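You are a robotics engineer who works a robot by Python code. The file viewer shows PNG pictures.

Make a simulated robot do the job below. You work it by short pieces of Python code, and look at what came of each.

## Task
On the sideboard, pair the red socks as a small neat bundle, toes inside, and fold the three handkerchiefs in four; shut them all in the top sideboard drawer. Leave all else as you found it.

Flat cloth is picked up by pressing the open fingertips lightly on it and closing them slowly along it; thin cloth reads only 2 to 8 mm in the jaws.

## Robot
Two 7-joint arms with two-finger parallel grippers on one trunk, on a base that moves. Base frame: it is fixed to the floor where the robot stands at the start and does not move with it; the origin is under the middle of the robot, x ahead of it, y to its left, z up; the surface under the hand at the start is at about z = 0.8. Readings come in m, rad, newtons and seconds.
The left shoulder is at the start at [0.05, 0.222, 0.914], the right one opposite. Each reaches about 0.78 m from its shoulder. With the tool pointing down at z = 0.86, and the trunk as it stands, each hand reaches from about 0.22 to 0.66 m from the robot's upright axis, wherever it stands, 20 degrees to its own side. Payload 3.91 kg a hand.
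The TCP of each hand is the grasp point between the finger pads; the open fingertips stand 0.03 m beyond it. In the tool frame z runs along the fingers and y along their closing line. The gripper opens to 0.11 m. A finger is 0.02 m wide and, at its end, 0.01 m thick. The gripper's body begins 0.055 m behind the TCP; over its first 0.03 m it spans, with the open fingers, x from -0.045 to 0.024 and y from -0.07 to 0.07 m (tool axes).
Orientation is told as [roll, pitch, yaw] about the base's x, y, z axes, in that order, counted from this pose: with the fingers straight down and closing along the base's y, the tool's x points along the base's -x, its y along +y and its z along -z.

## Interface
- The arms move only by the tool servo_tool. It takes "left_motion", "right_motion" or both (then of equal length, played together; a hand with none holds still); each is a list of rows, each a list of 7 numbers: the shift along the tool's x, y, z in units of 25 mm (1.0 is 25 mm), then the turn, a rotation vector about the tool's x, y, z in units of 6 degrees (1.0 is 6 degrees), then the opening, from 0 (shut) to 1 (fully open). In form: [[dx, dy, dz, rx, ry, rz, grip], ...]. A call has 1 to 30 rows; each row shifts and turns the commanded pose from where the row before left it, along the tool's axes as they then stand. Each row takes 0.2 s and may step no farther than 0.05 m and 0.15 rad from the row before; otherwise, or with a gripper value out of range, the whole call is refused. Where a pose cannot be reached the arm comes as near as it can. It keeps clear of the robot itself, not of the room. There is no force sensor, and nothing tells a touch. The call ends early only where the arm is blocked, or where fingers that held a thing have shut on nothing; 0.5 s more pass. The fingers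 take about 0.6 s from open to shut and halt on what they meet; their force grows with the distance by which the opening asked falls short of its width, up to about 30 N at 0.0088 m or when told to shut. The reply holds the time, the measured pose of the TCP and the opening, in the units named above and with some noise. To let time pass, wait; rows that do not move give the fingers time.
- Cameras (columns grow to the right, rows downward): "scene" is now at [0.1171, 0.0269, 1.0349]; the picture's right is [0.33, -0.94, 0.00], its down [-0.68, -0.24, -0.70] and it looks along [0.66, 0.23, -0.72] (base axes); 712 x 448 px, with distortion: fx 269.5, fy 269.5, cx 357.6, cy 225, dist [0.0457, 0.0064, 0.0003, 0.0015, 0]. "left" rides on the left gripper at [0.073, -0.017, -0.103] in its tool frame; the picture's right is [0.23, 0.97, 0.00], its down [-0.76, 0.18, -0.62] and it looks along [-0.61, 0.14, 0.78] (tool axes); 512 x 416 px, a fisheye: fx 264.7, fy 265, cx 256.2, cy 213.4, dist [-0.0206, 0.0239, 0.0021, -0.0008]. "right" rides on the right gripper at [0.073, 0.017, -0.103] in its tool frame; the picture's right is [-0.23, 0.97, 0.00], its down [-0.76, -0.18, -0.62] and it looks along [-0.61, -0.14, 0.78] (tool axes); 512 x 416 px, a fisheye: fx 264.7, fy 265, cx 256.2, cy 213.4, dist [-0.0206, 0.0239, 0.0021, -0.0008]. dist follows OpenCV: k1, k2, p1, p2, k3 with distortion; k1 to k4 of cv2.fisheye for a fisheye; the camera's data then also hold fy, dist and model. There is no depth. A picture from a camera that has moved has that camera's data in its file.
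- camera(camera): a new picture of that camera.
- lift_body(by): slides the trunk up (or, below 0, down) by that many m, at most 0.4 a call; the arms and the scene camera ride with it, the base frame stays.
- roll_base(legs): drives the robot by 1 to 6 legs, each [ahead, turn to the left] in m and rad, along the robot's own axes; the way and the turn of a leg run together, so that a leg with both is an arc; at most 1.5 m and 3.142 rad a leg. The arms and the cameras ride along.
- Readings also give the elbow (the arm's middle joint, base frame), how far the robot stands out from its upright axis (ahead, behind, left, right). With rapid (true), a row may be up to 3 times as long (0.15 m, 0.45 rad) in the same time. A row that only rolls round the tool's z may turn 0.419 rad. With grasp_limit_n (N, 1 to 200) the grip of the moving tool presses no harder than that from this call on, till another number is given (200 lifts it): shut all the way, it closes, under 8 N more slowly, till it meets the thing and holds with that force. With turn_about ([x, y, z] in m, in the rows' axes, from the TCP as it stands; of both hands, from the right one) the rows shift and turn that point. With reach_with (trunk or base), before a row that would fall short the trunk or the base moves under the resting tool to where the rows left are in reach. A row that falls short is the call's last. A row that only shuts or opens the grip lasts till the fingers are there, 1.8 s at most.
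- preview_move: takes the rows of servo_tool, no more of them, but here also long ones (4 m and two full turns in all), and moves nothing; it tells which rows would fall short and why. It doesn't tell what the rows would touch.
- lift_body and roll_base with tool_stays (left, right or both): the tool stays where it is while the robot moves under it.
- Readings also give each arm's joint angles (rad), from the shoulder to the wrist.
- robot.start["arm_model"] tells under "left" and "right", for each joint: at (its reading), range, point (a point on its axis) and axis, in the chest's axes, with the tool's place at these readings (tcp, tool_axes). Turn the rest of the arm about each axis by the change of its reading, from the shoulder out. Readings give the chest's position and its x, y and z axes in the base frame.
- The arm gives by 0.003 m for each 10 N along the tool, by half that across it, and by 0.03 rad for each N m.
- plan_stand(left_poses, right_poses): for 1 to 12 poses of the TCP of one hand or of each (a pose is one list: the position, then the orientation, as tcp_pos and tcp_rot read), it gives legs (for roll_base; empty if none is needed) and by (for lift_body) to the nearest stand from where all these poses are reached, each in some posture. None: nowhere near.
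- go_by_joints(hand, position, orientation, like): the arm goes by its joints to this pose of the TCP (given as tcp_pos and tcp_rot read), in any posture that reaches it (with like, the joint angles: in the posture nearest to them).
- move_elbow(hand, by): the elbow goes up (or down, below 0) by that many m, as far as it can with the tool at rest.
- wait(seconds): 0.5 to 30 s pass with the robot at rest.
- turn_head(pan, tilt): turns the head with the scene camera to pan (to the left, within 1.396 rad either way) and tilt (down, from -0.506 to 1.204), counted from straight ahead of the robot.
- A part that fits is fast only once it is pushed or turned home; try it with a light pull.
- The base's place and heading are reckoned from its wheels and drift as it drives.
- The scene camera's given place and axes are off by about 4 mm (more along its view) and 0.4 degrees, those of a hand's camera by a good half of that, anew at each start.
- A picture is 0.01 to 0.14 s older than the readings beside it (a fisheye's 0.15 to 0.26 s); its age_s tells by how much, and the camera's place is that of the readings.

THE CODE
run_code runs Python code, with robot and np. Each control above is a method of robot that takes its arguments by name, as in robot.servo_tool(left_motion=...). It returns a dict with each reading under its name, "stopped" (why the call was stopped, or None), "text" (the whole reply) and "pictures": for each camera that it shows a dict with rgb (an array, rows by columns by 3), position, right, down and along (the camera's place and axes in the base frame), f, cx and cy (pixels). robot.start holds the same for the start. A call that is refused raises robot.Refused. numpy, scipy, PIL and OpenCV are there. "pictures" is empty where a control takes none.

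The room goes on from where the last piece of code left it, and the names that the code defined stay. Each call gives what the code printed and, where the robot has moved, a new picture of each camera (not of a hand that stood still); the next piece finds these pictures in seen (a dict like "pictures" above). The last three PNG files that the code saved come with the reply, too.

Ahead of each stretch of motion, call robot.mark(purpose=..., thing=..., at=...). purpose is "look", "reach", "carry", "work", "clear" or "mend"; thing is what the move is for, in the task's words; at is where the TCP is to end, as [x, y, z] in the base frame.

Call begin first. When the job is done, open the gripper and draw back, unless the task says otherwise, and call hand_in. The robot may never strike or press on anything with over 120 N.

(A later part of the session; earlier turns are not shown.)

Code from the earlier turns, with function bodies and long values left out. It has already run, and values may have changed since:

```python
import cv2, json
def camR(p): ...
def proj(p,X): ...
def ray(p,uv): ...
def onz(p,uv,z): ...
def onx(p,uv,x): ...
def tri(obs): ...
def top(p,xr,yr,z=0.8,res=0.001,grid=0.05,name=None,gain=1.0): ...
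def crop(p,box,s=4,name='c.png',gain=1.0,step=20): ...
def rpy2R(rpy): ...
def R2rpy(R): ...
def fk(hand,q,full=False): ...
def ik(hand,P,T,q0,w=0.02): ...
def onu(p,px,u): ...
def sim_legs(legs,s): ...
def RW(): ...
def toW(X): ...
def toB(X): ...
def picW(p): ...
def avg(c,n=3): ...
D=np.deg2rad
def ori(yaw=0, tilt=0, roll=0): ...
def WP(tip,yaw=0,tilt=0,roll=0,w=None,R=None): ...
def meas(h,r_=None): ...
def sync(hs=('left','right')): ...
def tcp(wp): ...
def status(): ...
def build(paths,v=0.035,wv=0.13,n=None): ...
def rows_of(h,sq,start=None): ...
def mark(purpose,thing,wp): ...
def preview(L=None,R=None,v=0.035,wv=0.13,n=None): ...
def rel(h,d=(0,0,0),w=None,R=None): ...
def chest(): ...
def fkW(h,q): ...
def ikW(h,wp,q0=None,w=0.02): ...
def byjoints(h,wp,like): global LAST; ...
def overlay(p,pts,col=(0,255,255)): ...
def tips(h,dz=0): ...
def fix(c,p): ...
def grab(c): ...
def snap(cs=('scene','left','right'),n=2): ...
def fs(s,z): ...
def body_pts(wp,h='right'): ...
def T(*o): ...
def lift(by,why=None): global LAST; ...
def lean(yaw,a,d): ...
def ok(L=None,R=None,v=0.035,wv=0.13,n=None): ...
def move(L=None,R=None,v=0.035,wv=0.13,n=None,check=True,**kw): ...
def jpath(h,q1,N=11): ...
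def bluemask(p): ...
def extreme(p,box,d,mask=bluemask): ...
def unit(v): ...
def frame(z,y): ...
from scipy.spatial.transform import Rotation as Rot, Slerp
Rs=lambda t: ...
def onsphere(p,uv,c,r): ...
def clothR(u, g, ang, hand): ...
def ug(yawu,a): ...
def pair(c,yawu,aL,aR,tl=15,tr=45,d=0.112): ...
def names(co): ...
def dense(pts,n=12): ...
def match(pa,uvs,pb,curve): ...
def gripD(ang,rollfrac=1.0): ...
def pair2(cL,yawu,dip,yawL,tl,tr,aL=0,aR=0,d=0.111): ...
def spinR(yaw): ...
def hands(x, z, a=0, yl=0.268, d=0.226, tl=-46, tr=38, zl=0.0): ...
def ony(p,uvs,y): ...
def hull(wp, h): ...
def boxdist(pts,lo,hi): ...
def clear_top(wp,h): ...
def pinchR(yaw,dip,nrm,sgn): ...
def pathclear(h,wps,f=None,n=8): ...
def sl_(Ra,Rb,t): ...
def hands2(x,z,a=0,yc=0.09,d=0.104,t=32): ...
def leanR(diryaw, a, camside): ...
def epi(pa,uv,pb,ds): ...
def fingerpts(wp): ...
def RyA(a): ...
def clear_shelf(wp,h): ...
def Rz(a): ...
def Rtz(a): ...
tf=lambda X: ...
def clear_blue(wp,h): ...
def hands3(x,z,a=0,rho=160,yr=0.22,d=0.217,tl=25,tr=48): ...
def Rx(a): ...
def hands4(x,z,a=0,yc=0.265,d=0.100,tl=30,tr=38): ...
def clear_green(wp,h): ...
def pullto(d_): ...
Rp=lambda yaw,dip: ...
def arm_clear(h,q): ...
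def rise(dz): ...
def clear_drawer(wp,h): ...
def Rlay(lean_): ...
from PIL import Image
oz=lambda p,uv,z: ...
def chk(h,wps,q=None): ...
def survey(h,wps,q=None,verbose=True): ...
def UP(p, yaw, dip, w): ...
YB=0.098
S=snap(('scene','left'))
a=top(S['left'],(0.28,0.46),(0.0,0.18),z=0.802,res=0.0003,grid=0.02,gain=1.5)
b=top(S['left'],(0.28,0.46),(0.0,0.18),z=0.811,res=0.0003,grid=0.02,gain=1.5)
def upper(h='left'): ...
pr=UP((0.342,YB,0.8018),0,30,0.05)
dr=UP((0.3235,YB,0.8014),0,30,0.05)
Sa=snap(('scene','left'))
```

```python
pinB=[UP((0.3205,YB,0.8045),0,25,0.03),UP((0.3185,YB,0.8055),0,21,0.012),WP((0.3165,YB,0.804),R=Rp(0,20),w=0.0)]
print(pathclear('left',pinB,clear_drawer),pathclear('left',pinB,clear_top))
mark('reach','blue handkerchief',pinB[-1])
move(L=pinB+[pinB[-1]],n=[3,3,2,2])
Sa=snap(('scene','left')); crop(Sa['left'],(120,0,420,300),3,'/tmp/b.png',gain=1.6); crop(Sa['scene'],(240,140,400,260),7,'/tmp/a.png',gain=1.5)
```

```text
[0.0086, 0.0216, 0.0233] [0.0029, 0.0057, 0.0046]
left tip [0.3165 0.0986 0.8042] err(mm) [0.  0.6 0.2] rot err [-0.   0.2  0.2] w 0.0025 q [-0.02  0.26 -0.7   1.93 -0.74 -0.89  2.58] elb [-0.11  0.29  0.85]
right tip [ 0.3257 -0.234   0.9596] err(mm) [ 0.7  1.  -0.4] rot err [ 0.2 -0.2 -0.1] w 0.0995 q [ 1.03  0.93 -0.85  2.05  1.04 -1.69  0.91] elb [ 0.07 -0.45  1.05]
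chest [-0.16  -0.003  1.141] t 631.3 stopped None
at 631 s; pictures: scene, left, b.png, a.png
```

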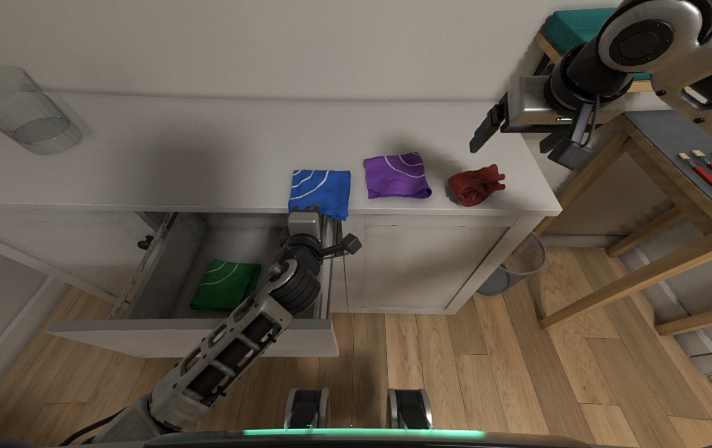

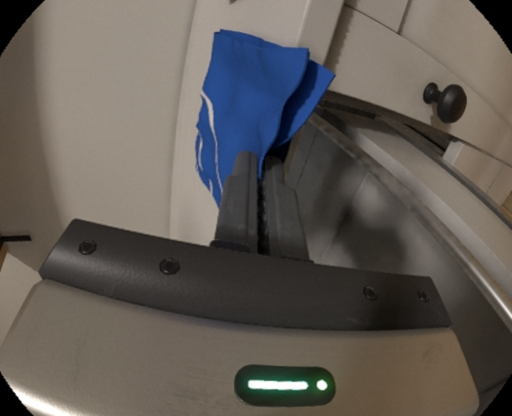

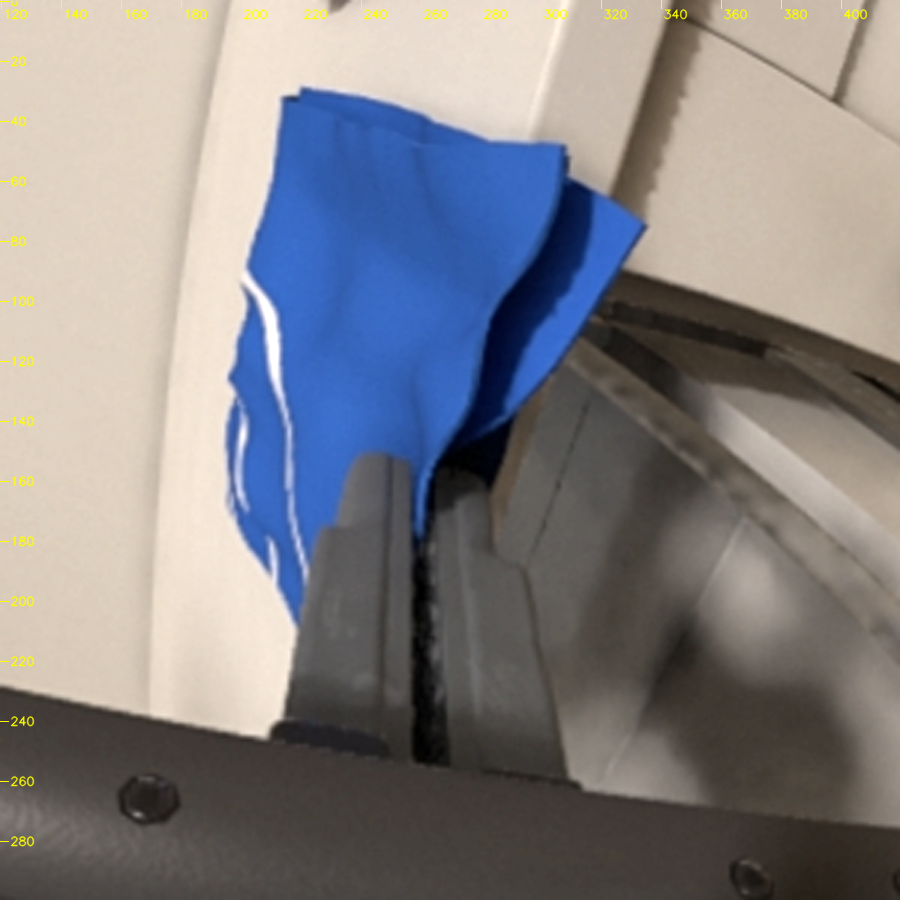

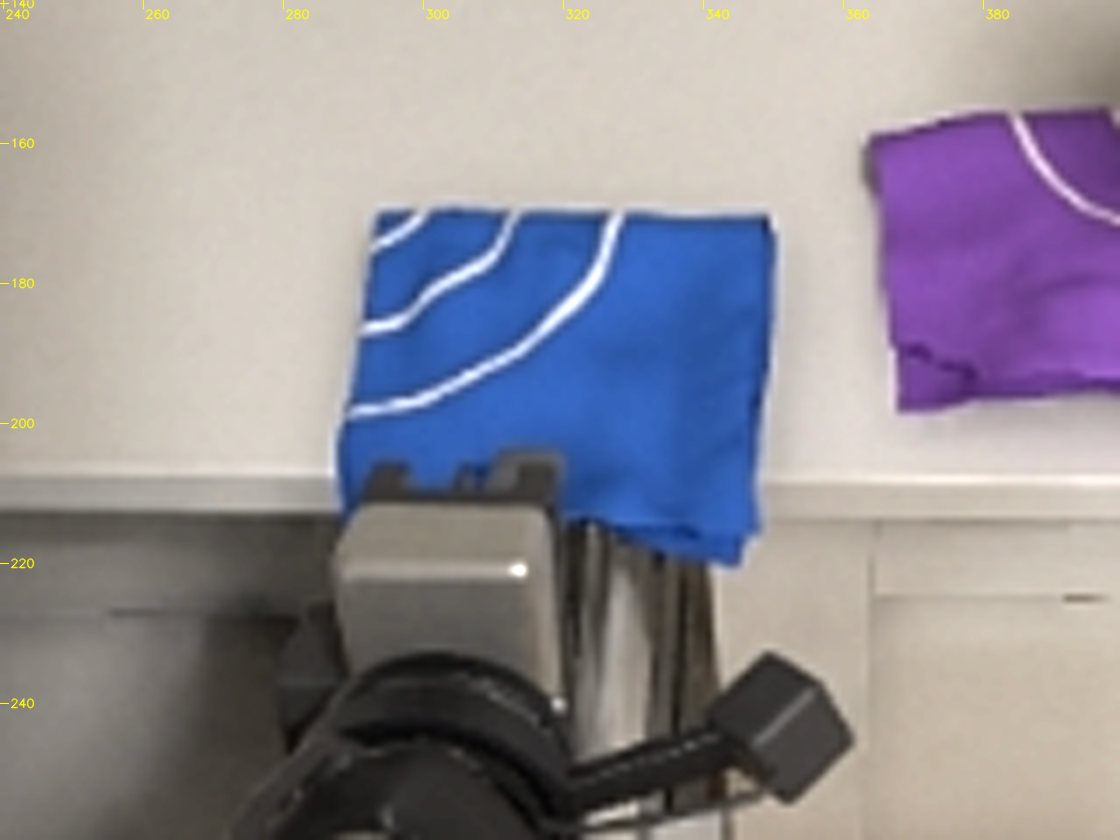

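```python
Sa=snap(('left',),4); crop(Sa['left'],(220,50,350,210),7,'/tmp/b.png',gain=3.0,step=10)
p=Sa['left']
for P in [(0.321,0.088,0.80),(0.321,0.088,0.775),(0.321,0.108,0.80),(0.321,0.108,0.775),(0.321,0.06,0.80),(0.321,0.06,0.775),(0.321,0.03,0.80),(0.321,0.03,0.775),(0.30,0.088,0.80),(0.30,0.088,0.785)]:
    print(P,proj(p,np.array([P])).round(1))
T((p,(335,75)),(S2:=snap(('scene',))['scene'],(345.3,220.5)))
```

```text
(0.321, 0.088, 0.8) [[265.8 148.5]]
(0.321, 0.088, 0.775) [[302.1 151.2]]
(0.321, 0.108, 0.8) [[257.7 177.4]]
(0.321, 0.108, 0.775) [[292.6 177.9]]
(0.321, 0.06, 0.8) [[278.7 103.1]]
(0.321, 0.06, 0.775) [[316.6 109.8]]
(0.321, 0.03, 0.8) [[294.   50.1]]
(0.321, 0.03, 0.775) [[332.7  61.9]]
(0.3, 0.088, 0.8) [[280.7 167.6]]
(0.3, 0.088, 0.785) [[304.8 168.6]]
[0.291  0.0337 0.794 ] [0.0008 0.0008]
at 631 s; pictures: b.png
```

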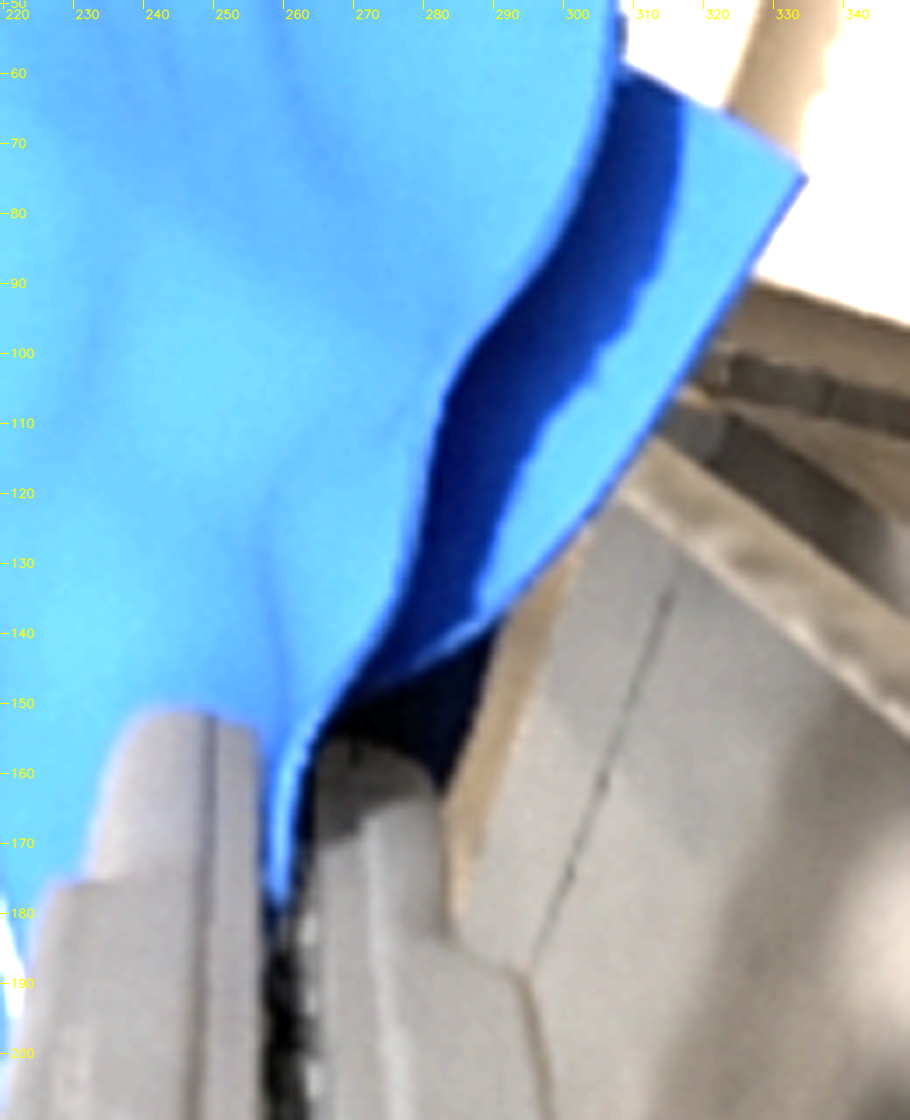

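```python
opB=[WP((0.3150,YB,0.803),R=Rp(0,19),w=0.02),WP((0.3150,YB,0.800),R=Rp(0,14),w=0.062)]
print(pathclear('left',opB,clear_drawer),pathclear('left',opB,clear_top)); survey('left',opB)
assert min(pathclear('left',opB,clear_drawer))>0.005
mark('mend','blue handkerchief',opB[-1])
move(L=opB,n=[2,4])
Sa=snap(('scene','left'),3); crop(Sa['left'],(170,20,380,260),4,'/tmp/b.png',gain=2.0,step=10); crop(Sa['scene'],(240,140,400,260),7,'/tmp/a.png',gain=1.5)
```

```text
[0.0225, 0.0106] [0.0061, 0.0117]
[0.315 0.098 0.803] q [-0.03  0.27 -0.7   1.92 -0.79 -0.86  2.61] res [0. 0.] arm 0.044 drawer 0.022 top 0.007 minz 0.764 el [-0.11  0.29  0.85]
[0.315 0.098 0.8  ] q [-0.06  0.26 -0.7   1.87 -0.97 -0.78  2.76] res [0.     0.0001] arm 0.026 drawer 0.011 top 0.012 minz 0.753 el [-0.12  0.28  0.85]
left tip [0.3153 0.0985 0.8001] err(mm) [0.3 0.5 0.1] rot err [0.2 0.  0.2] w 0.0616 q [-0.1   0.21 -0.64  1.87 -0.98 -0.73  2.71] elb [-0.13  0.27  0.85]
right tip [ 0.3257 -0.234   0.9595] err(mm) [ 0.7  1.  -0.5] rot err [ 0.2 -0.2 -0.1] w 0.0995 q [ 1.03  0.93 -0.85  2.05  1.04 -1.69  0.91] elb [ 0.07 -0.45  1.06]
chest [-0.16  -0.003  1.141] t 633.1 stopped None
at 633 s; pictures: scene, left, b.png, a.png
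```

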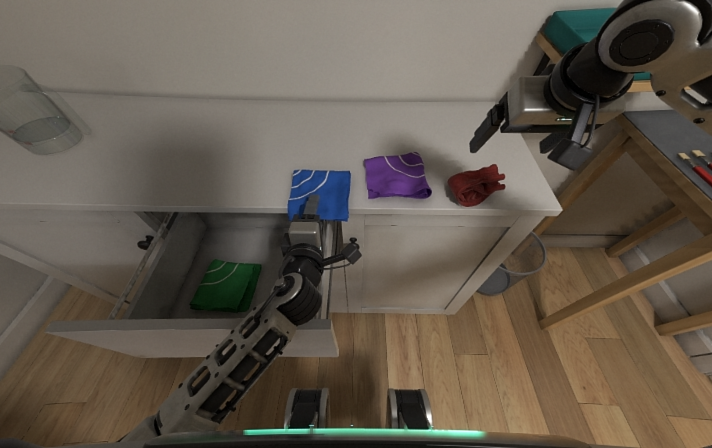

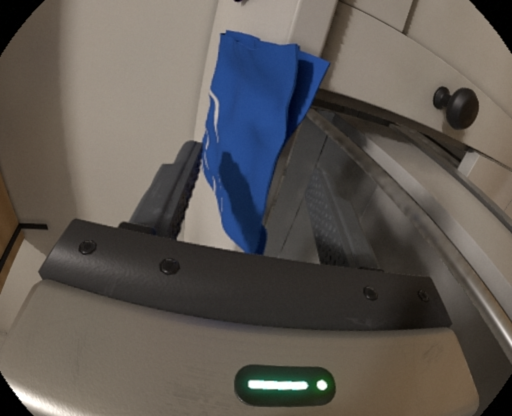

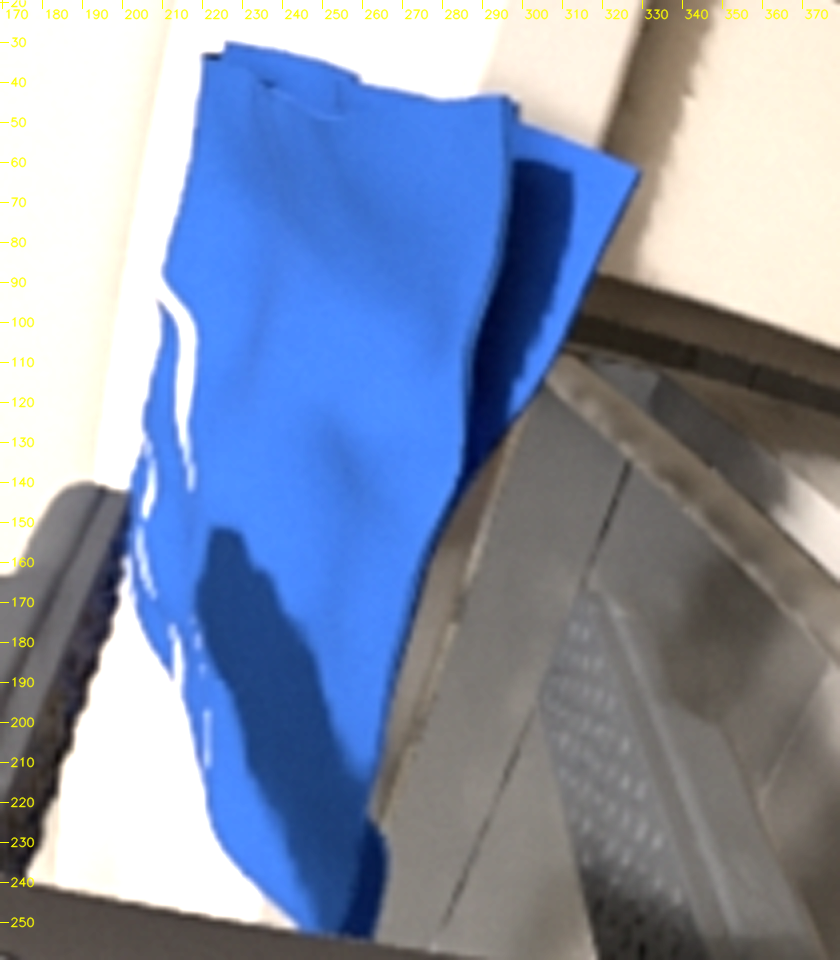

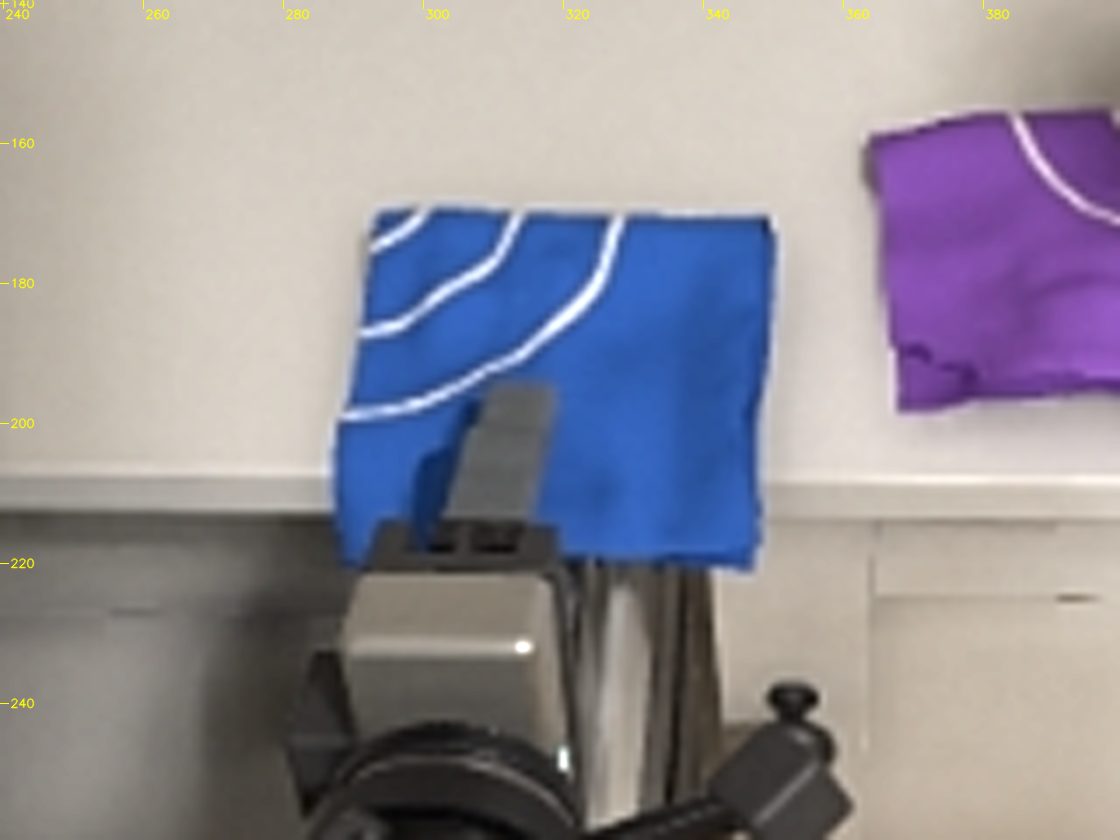

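```python
Sa=snap(('scene','left','right'),5); crop(Sa['left'],(240,90,330,260),6,'/tmp/b.png',gain=2.6,step=10); crop(Sa['scene'],(275,190,360,235),14,'/tmp/a.png',gain=1.7,step=10)
uv=proj(Sa['right'],np.array([[0.30,0.09,0.80]])); print(uv, Sa['right']['position'], Sa['left']['position'])
u,v=uv[0].astype(int); crop(Sa['right'],(max(u-70,0),max(v-70,0),min(u+70,512),min(v+70,416)),6,'/tmp/c.png',gain=1.6,step=10)
```

```text
[[505.97754143  16.30587215]] [ 0.20104524 -0.21712892  1.04709256] [0.19035833 0.02665285 0.8489712 ]
at 633 s; pictures: b.png, a.png, c.png
```

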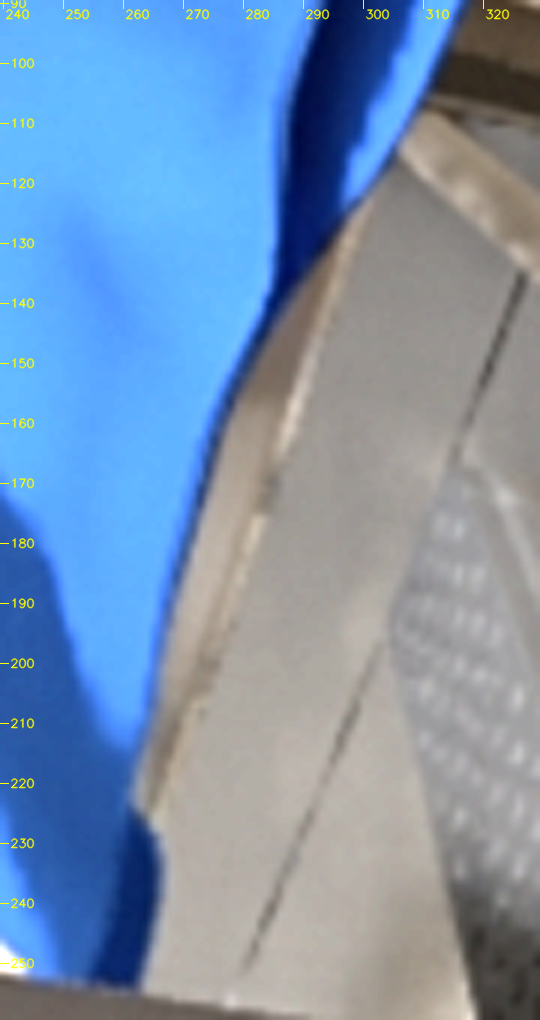

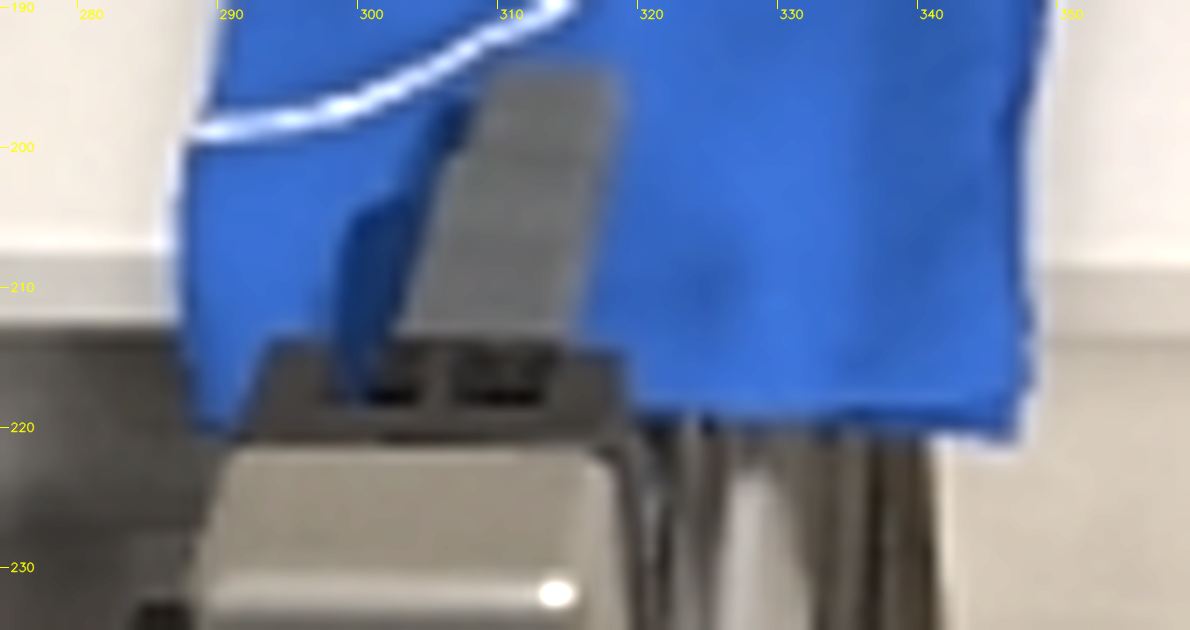

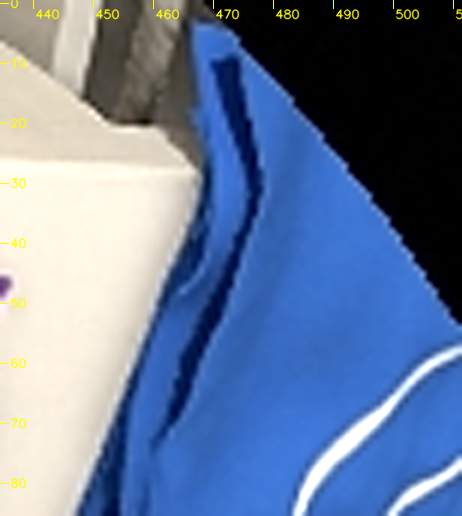

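```python
Rb=Rp(0,14)
for sg in (1,-1):
    R_=Rb@Rot.from_euler('z',D(38*sg)).as_matrix(); w_=WP((0.312,YB,0.800),R=R_,w=0.062)
    cam=tcp(w_)+R_@np.array([0.073,-0.017,-0.103]); print(sg,cam.round(3))
    if cam[2]<0.83: lookB=w_
print(pathclear('left',[lookB],clear_drawer),pathclear('left',[lookB],clear_top)); survey('left',[lookB])
assert min(pathclear('left',[lookB],clear_drawer))>0.004
mark('look','blue handkerchief',lookB)
move(L=[lookB],wv=0.14)
Sb=snap(('left',),4); crop(Sb['left'],(130,0,400,290),4,'/tmp/b.png',gain=2.0,step=10)
```

```text
1 [0.175 0.03  0.802]
-1 [0.197 0.051 0.889]
[0.007] [0.0114]
[0.312 0.098 0.8  ] q [-0.    0.33 -0.79  1.87 -0.96 -0.86  2.17] res [0.     0.0001] arm 0.026 drawer 0.028 top 0.011 minz 0.753 el [-0.1   0.3   0.85]
left tip [0.3121 0.0987 0.8005] err(mm) [0.1 0.7 0.5] rot err [-0.1 -0.1  0.2] w 0.0616 q [-0.    0.33 -0.79  1.88 -0.96 -0.86  2.18] elb [-0.1   0.3   0.85]
right tip [ 0.3257 -0.234   0.9596] err(mm) [ 0.7  1.  -0.4] rot err [ 0.2 -0.2 -0.1] w 0.0995 q [ 1.03  0.93 -0.85  2.05  1.04 -1.69  0.91] elb [ 0.07 -0.45  1.05]
chest [-0.16  -0.003  1.141] t 634.6 stopped None
at 635 s; pictures: scene, left, b.png
```

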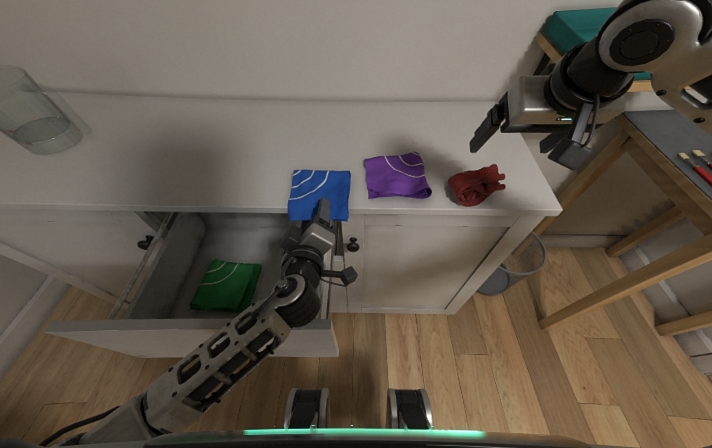

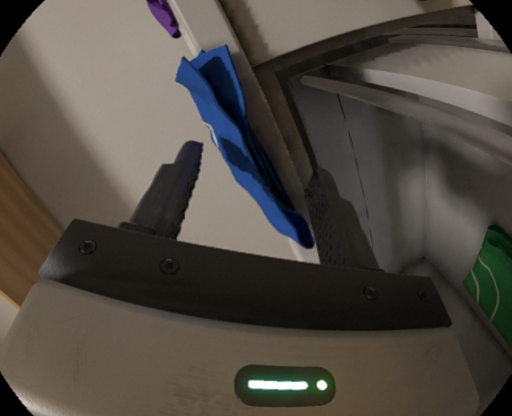

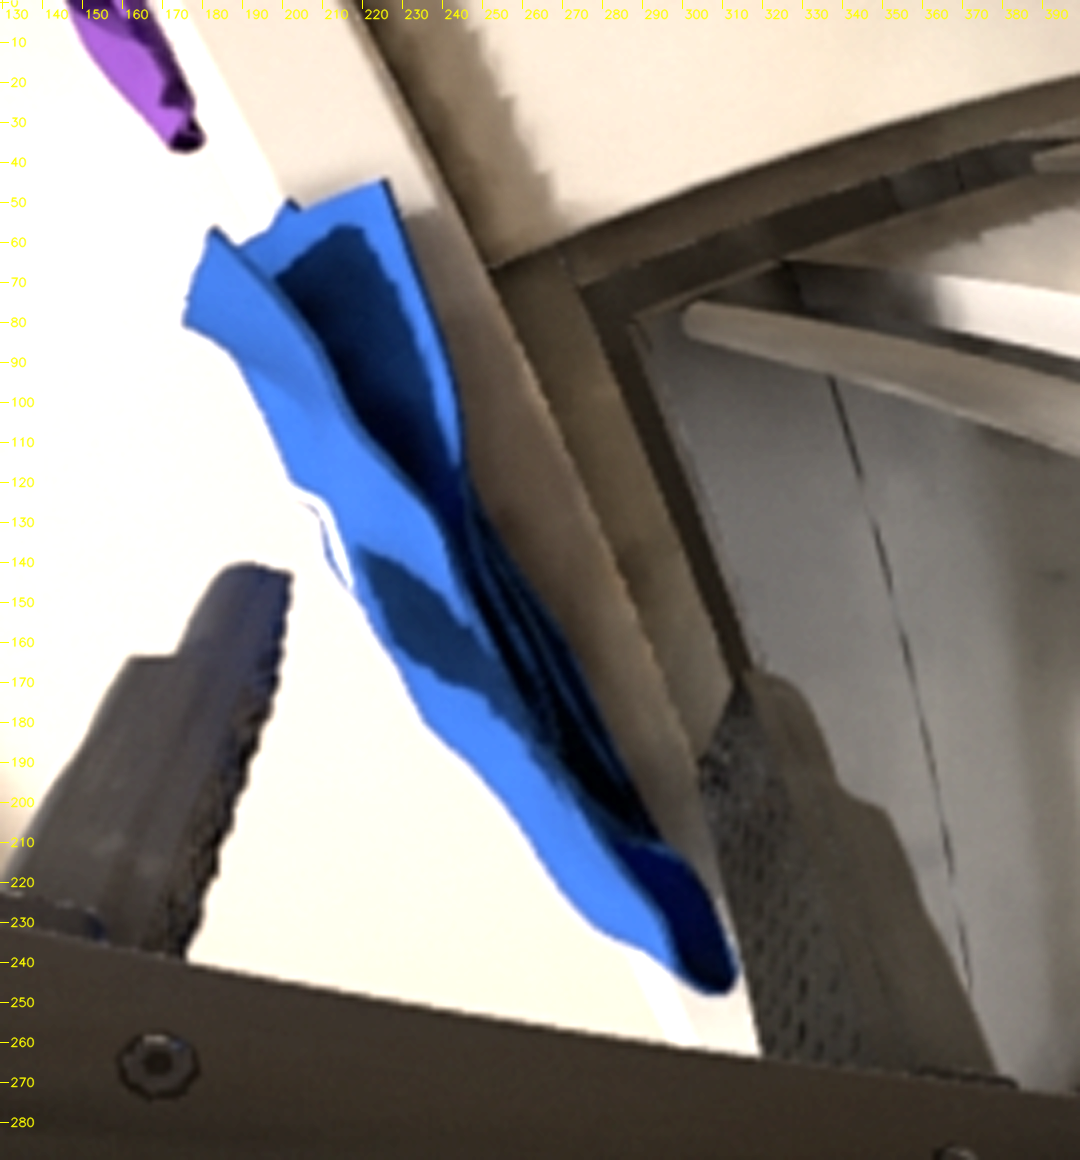

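```python
def front(p,yr,zr,x,res=0.00012,gamma=0.55,name=None,grid=0.01):
    ys=np.arange(yr[1],yr[0],-res); zs=np.arange(zr[1],zr[0],-res)
    Y,Z=np.meshgrid(ys,zs); P=np.stack([np.full(Y.size,x),Y.ravel(),Z.ravel()],1)
    uv=proj(p,P).astype(np.float32)
    im=cv2.remap(p['rgb'].astype(np.float32),uv[:,0].reshape(Y.shape),uv[:,1].reshape(Y.shape),cv2.INTER_CUBIC)
    im=(np.clip(im/160,0,1)**gamma*255).astype(np.uint8)
    for y in np.arange(np.ceil(yr[0]/grid)*grid,yr[1],grid):
        c=int((yr[1]-y)/res); cv2.line(im,(c,0),(c,8),(255,0,0),1); cv2.putText(im,'%.2f'%y,(c+2,18),0,0.4,(255,0,0),1,cv2.LINE_AA)
    for z in np.arange(np.ceil(zr[0]/grid)*grid,zr[1],grid):
        r=int((zr[1]-z)/res); cv2.line(im,(0,r),(8,r),(255,0,0),1); cv2.putText(im,'%.2f'%z,(10,r+4),0,0.4,(255,0,0),1,cv2.LINE_AA)
    if name: Image.fromarray(im).save(name)
    return im
Sb=snap(('left',),8)
a=front(Sb['left'],(0.01,0.18),(0.77,0.83),0.30); b=front(Sa['left'],(0.01,0.18),(0.77,0.83),0.30)
Image.fromarray(np.vstack([a,b])).save('/tmp/a.png')
```

```text
at 635 s; pictures: a.png
```

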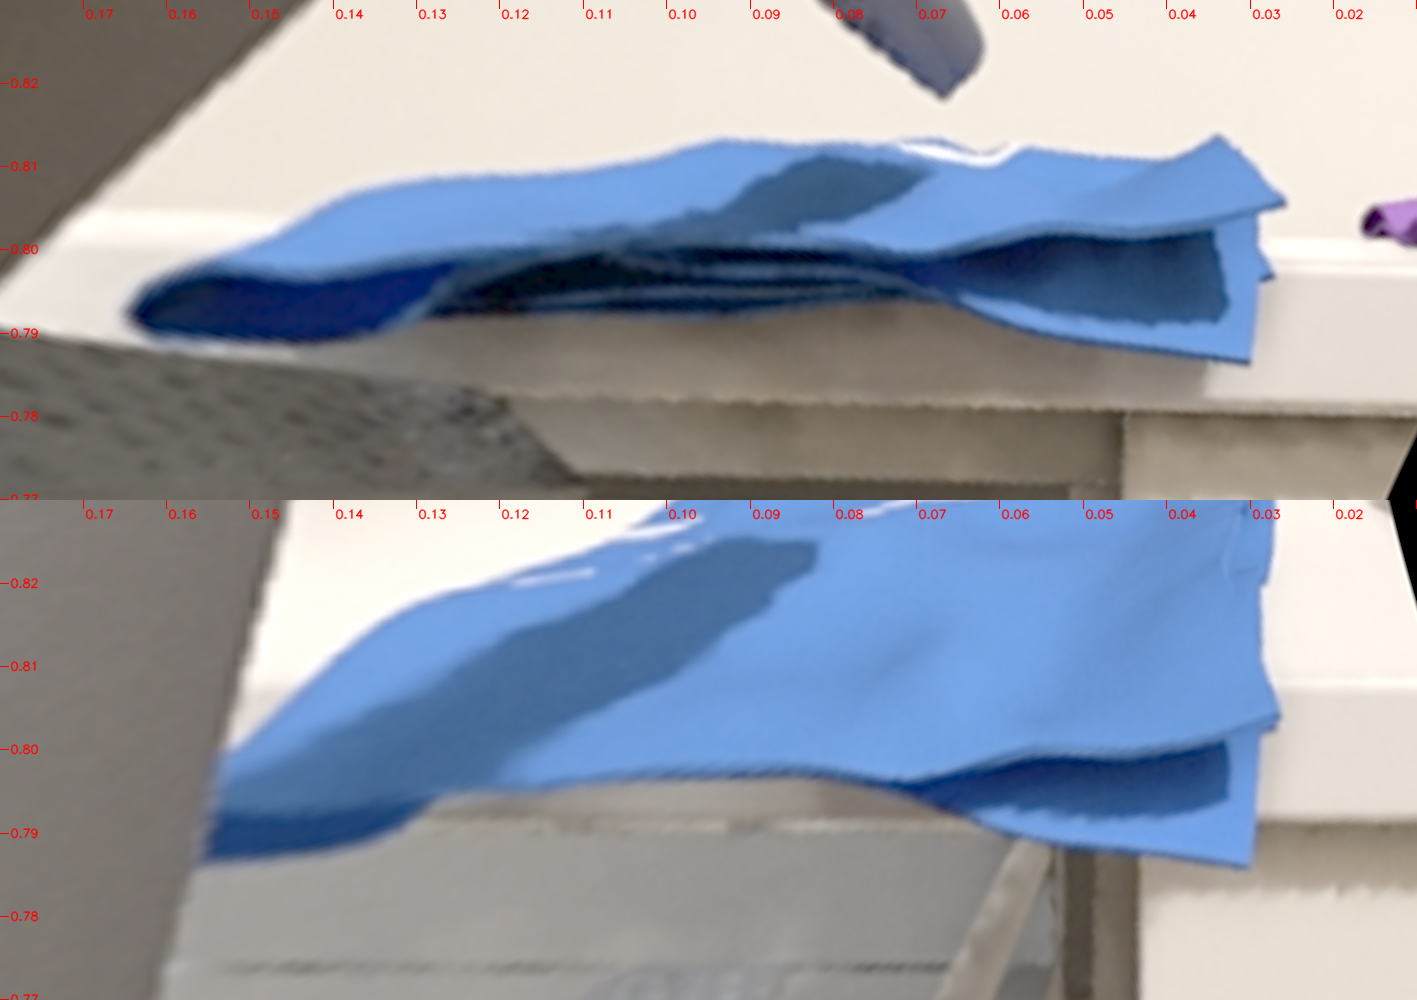

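```python
crop(Sa['left'],(270,25,345,85),12,'/tmp/b.png',gain=1.2,step=5); crop(Sb['left'],(170,30,245,90),12,'/tmp/c.png',gain=1.2,step=5)
T((Sa['left'],(298.5,44.5)),(Sb['left'],(201.5,49.3))); T((Sa['left'],(329,62)),(Sb['left'],(225.5,44))); T((Sa['left'],(295.5,43)),(Sb['left'],(182.5,56)))
```

```text
[0.3162 0.0264 0.7961] [0. 0.]
[0.2998 0.0299 0.7864] [0.0001 0.0001]
[0.297  0.0259 0.8056] [0.0003 0.0003]
at 635 s; pictures: b.png, c.png
```

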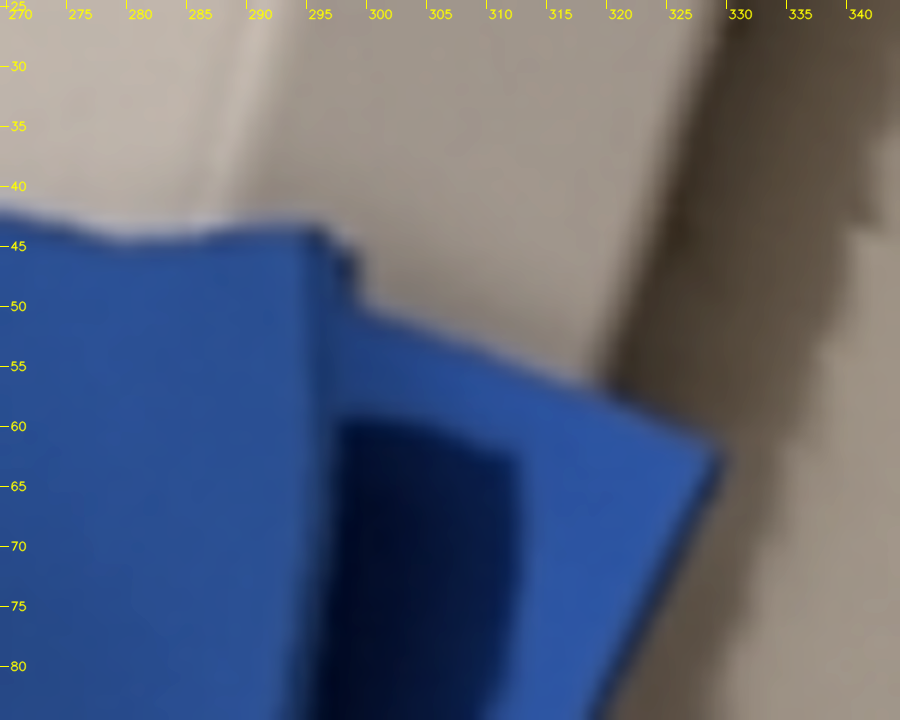

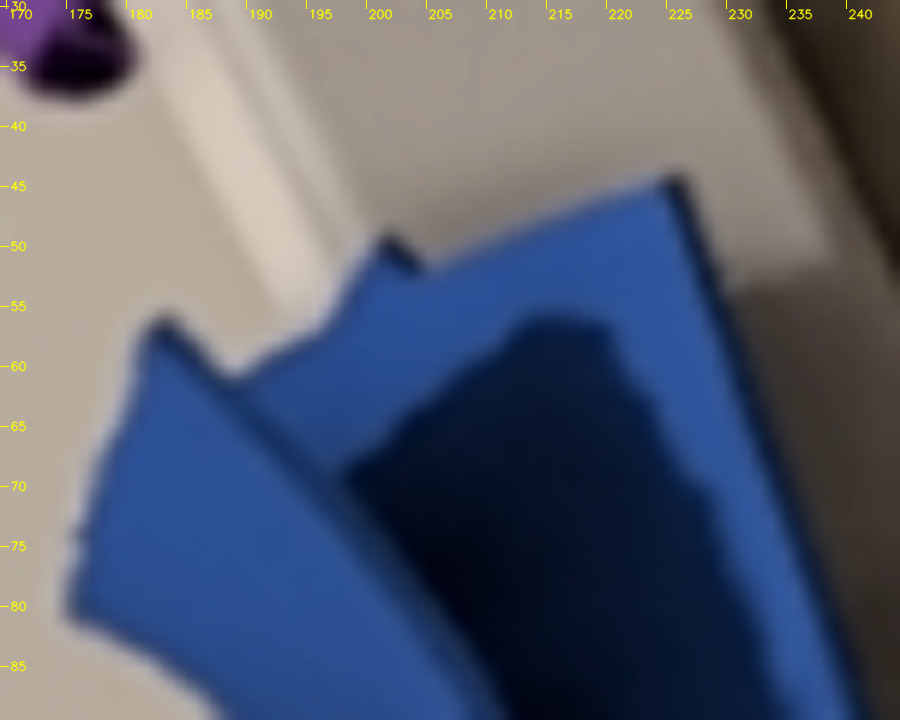

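```python
def line_x(obs):
    # fit (y,z) of a line along x from picture points
    A=[];b=[]
    for p,uv in obs:
        d=np.ravel(ray(p,np.array(uv,float))); c=np.array(p['position']); n_=np.array([-d[2],d[1]]); n_/=np.linalg.norm(n_)
        A.append(n_); b.append(n_@c[1:])
    return np.linalg.lstsq(np.array(A),np.array(b),rcond=None)[0]
print('rail',line_x([(Sb['left'],(320,82)),(Sb['left'],(380,97)),(Sa['left'],(320,122)),(Sa['left'],(360,158)),(S['scene'],(324,280))]))
def LO(p,yaw,dip,w):
    R_=Rp(yaw,dip); n_=R_[:,1]*np.sign(R_[2,1]); return WP(np.array(p)+n_*w/2,R=R_,w=w)
YB=0.100
hov2=UP((0.340,YB,0.820),0,28,0.062); pr2=UP((0.343,YB,0.8016),0,32,0.062); dr2=UP((0.3268,YB,0.8014),0,32,0.062)
pin2=[LO((0.318,YB,0.760),0,18,0.064),LO((0.3195,YB,0.778),0,15,0.046),LO((0.318,YB,0.792),0,14,0.022),WP((0.3165,YB,0.804),R=Rp(0,14),w=0.0)]
print(pathclear('left',[hov2,pr2,dr2]+pin2,clear_drawer),pathclear('left',[hov2,pr2,dr2]+pin2,clear_top)); survey('left',[hov2,pr2,dr2]+pin2);
```

```text
rail [0.0742448  0.74319902]
[0.0142, -0.0015, -0.0017, -0.0013, 0.0087, 0.0127, 0.0135] [0.0098, 0.0016, 0.0014, 0.0047, 0.0033, 0.0001, 0.0015]
[0.325 0.1   0.793] q [ 0.    0.19 -0.61  1.92 -0.53 -0.95  2.35] res [0.     0.0001] arm 0.056 drawer 0.014 top 0.011 minz 0.756 el [-0.1   0.27  0.85]
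[0.327 0.1   0.775] q [ 0.02  0.18 -0.61  1.89 -0.47 -0.99  2.32] res [0. 0.] arm 0.051 drawer -0.001 top 0.002 minz 0.741 el [-0.09  0.26  0.85]
[0.31  0.1   0.775] q [-0.02  0.2  -0.61  1.93 -0.5  -0.99  2.33] res [0. 0.] arm 0.054 drawer -0.002 top 0.001 minz 0.74 el [-0.11  0.27  0.85]
[0.328 0.1   0.79 ] q [-0.07  0.18 -0.6   1.84 -0.83 -0.73  2.57] res [0.     0.0001] arm 0.03 drawer 0.008 top 0.012 minz 0.75 el [-0.12  0.26  0.85]
[0.325 0.1   0.8  ] q [-0.09  0.17 -0.59  1.85 -0.91 -0.7   2.62] res [0. 0.] arm 0.028 drawer 0.013 top -0.001 minz 0.755 el [-0.13  0.26  0.85]
[0.321 0.1   0.803] q [-0.11  0.17 -0.59  1.87 -0.95 -0.68  2.65] res [0. 0.] arm 0.028 drawer 0.013 top 0.001 minz 0.755 el [-0.13  0.26  0.85]
[0.316 0.1   0.804] q [-0.12  0.18 -0.59  1.88 -0.95 -0.69  2.64] res [0. 0.] arm 0.029 drawer 0.015 top 0.005 minz 0.757 el [-0.14  0.26  0.85]
at 635 s; pictures: none, as the robot has not moved
```

```python
def clear_drawer(wp,h):
    p_=hull(wp,h)
    return min(boxdist(p_,(0.080,0.043,0.53),(0.104,0.522,0.770)).min(),boxdist(p_,(0.080,0.07,0.53),(0.116,0.49,0.715)).min(),
      boxdist(p_,(0.08,0.066,0.53),(0.45,0.082,0.750)).min(),boxdist(p_,(0.08,0.058,0.53),(0.45,0.098,0.715)).min(),
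      boxdist(p_,(0.08,0.479,0.53),(0.45,0.495,0.750)).min(),boxdist(p_,(0.08,0.462,0.53),(0.45,0.502,0.715)).min())
def clear_top(wp,h):
    p_=hull(wp,h); return min(boxdist(p_,(0.3225,-0.42,0.774),(0.75,1.0,0.80)).min(),boxdist(p_,(0.342,-0.40,0.05),(0.75,1.0,0.774)).min())
YB=0.101; yw=-7
hov2=UP((0.341,YB,0.821),yw,28,0.060); pr2=UP((0.344,YB,0.8016),yw,32,0.058); dr2=UP((0.3285,YB,0.8014),yw,32,0.058)
pin2=[LO((0.318,YB,0.761),yw,18,0.064),LO((0.3185,YB,0.778),yw,15,0.046),LO((0.3175,YB,0.792),yw,14,0.022),WP((0.3165,YB,0.804),R=Rp(yw,14),w=0.0)]
cd,ct=pathclear('left',[hov2,pr2,dr2]+pin2,clear_drawer),pathclear('left',[hov2,pr2,dr2]+pin2,clear_top); print(cd,ct); survey('left',[hov2,pr2,dr2]+pin2)
assert min(cd)>0.003 and ct[0]>0.004
mark('mend','blue handkerchief',dr2)
move(L=[hov2,pr2,pr2,dr2],v=[0.02,0.006,0.01,0.005],wv=0.14); print(upper())
Sa=snap(('scene','left')); crop(Sa['left'],(120,0,420,300),3,'/tmp/b.png',gain=1.6); crop(Sa['scene'],(240,140,400,260),7,'/tmp/a.png',gain=1.5)
```

```text
[0.0155, 0.013, 0.013, 0.0066, 0.0067, 0.0082, 0.0089] [0.011, 0.0024, 0.0014, 0.0063, 0.0069, 0.0033, 0.0042]
[0.327 0.103 0.795] q [ 0.04  0.32 -0.63  1.95 -0.37 -0.89  2.31] res [0.     0.0001] arm 0.059 drawer 0.016 top 0.01 minz 0.759 el [-0.09  0.3   0.86]
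[0.329 0.103 0.777] q [ 0.07  0.32 -0.64  1.91 -0.3  -0.93  2.29] res [0. 0.] arm 0.055 drawer 0.013 top 0.002 minz 0.744 el [-0.08  0.3   0.86]
[0.313 0.103 0.777] q [ 0.03  0.33 -0.65  1.96 -0.33 -0.94  2.3 ] res [0. 0.] arm 0.057 drawer 0.013 top 0.001 minz 0.744 el [-0.09  0.31  0.86]
[0.328 0.1   0.791] q [-0.07  0.26 -0.58  1.87 -0.66 -0.63  2.47] res [0.     0.0001] arm 0.031 drawer 0.007 top 0.013 minz 0.751 el [-0.12  0.29  0.85]
[0.324 0.1   0.8  ] q [-0.1   0.25 -0.56  1.89 -0.75 -0.58  2.51] res [0. 0.] arm 0.029 drawer 0.008 top 0.003 minz 0.755 el [-0.13  0.28  0.85]
[0.32  0.101 0.803] q [-0.12  0.24 -0.55  1.9  -0.78 -0.56  2.52] res [0. 0.] arm 0.028 drawer 0.009 top 0.004 minz 0.755 el [-0.14  0.28  0.85]
[0.316 0.101 0.804] q [-0.14  0.24 -0.55  1.91 -0.78 -0.56  2.52] res [0. 0.] arm 0.03 drawer 0.01 top 0.006 minz 0.757 el [-0.14  0.28  0.85]
left tip [0.3135 0.1035 0.7782] err(mm) [0.2 0.6 1.4] rot err [ 0.1 -0.4  0.1] w 0.059 q [ 0.01  0.32 -0.63  1.96 -0.34 -0.93  2.28] elb [-0.1   0.3   0.86]
right tip [ 0.3256 -0.2341  0.9596] err(mm) [ 0.6  0.9 -0.4] rot err [ 0.2 -0.2 -0.1] w 0.0995 q [ 1.03  0.93 -0.85  2.05  1.04 -1.69  0.91] elb [ 0.07 -0.45  1.05]
chest [-0.161 -0.003  1.141] t 637.5 stopped None
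[0.32883952 0.10158225 0.80329518]
at 638 s; pictures: scene, left, b.png, a.png
```

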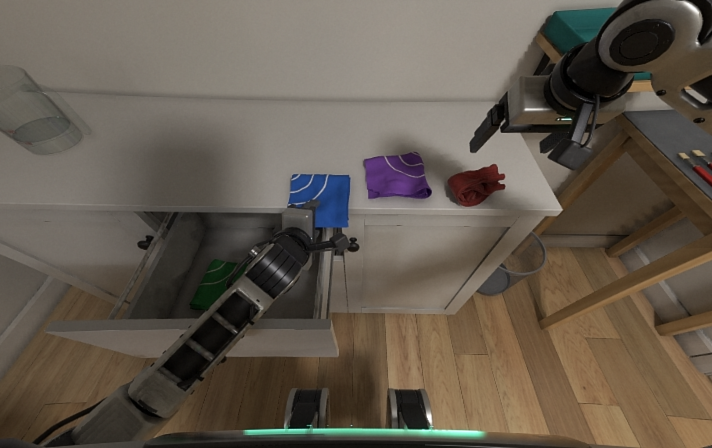

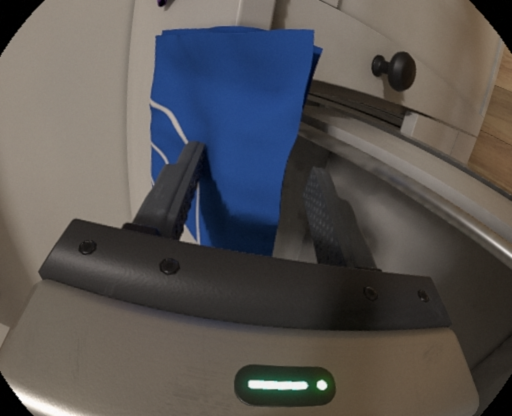

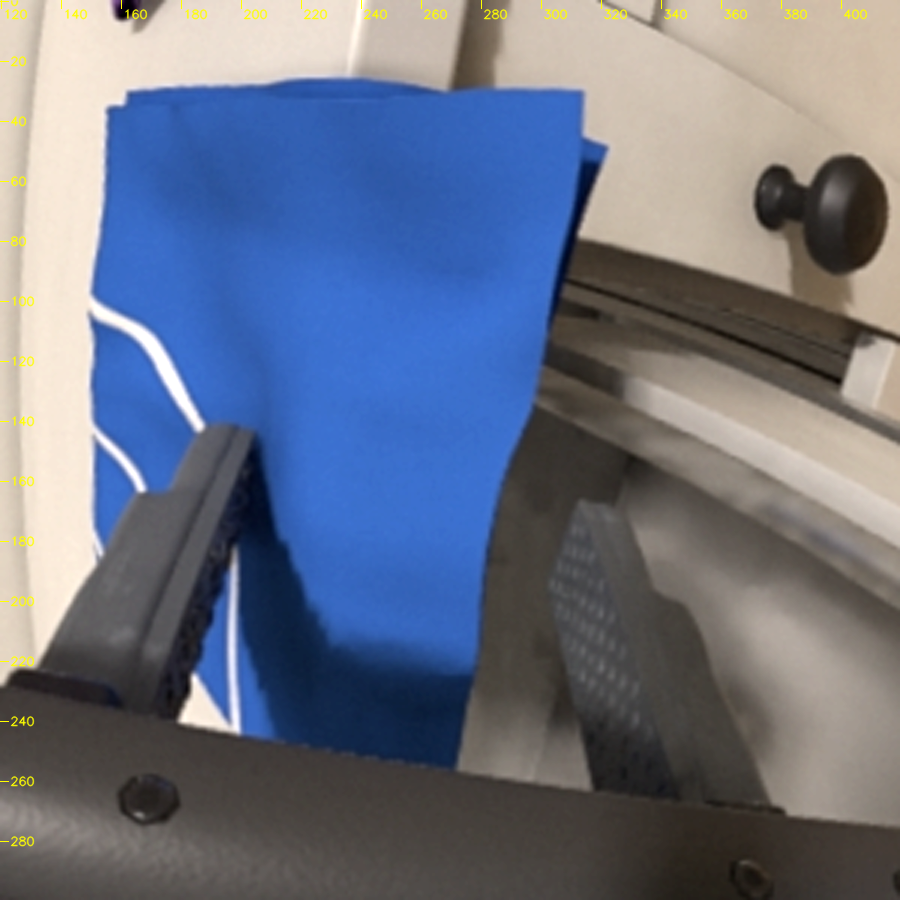

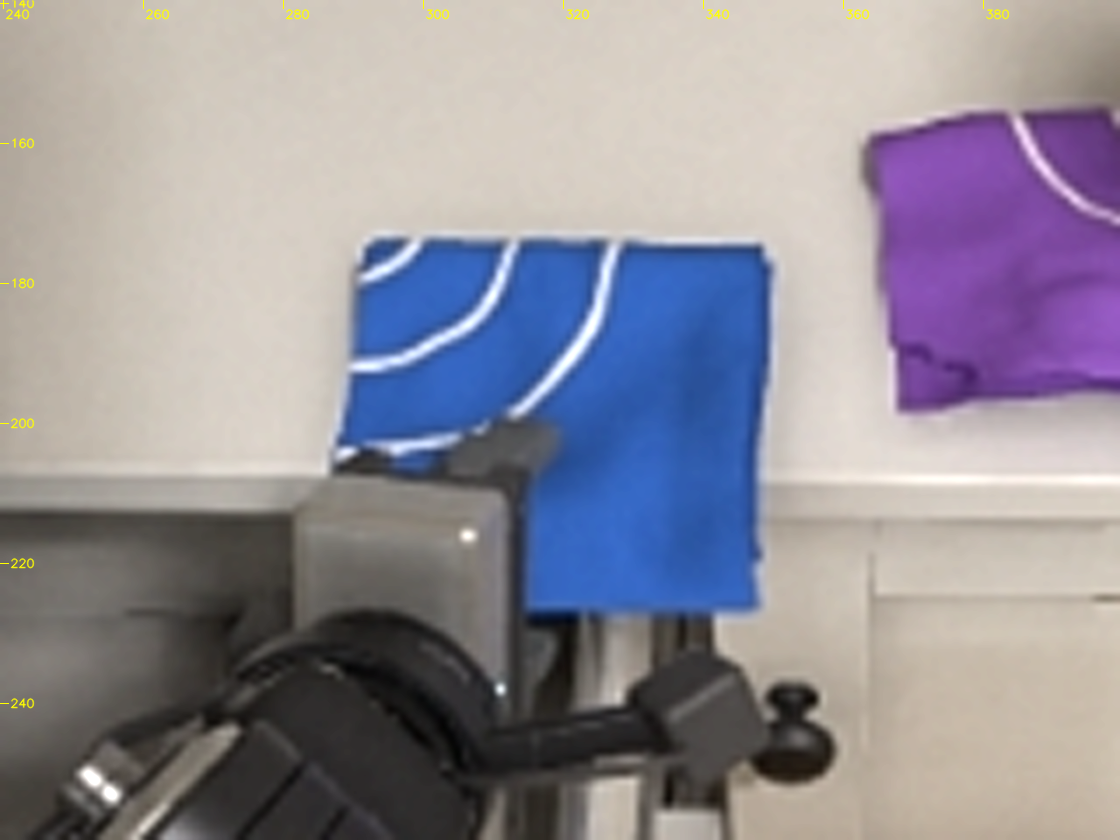

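```python
def line_y(obs):
    A=[];b=[]
    for p,uv in obs:
        d=np.ravel(ray(p,np.array(uv,float))); c=np.array(p['position']); n_=np.array([-d[2],d[0]]); n_/=np.linalg.norm(n_)
        A.append(n_); b.append(n_@c[[0,2]])
    return np.linalg.lstsq(np.array(A),np.array(b),rcond=None)[0]
print(line_y([(Sa['left'],(283,178)),(Sa['scene'],(316,226.6))]), line_y([(Sa['left'],(312,60)),(Sa['scene'],(342,226.5))]))
T((Sa['left'],(314,30)),(Sa['scene'],(347.8,226.3)))
print(Sa['left']['position'])
for uv in [(283,178),(279,210),(290,150),(322,49)]:
    print(uv,[np.ravel(onx(Sa['left'],uv,x)).round(3).tolist() for x in (0.285,0.295,0.305)])
```

```text
[0.27333232 0.79468497] [0.28102805 0.7858971 ]
[0.2793 0.0274 0.7896] [0.0001 0.0001]
[0.20120236 0.04505221 0.86293432]
(283, 178) [[0.285, 0.095, 0.784], [0.295, 0.101, 0.774], [0.305, 0.107, 0.765]]
(279, 210) [[0.285, 0.114, 0.781], [0.295, 0.122, 0.771], [0.305, 0.13, 0.762]]
(290, 150) [[0.285, 0.081, 0.783], [0.295, 0.085, 0.774], [0.305, 0.089, 0.764]]
(322, 49) [[0.285, 0.033, 0.778], [0.295, 0.032, 0.767], [0.305, 0.03, 0.757]]
at 638 s; pictures: none, as the robot has not moved
```

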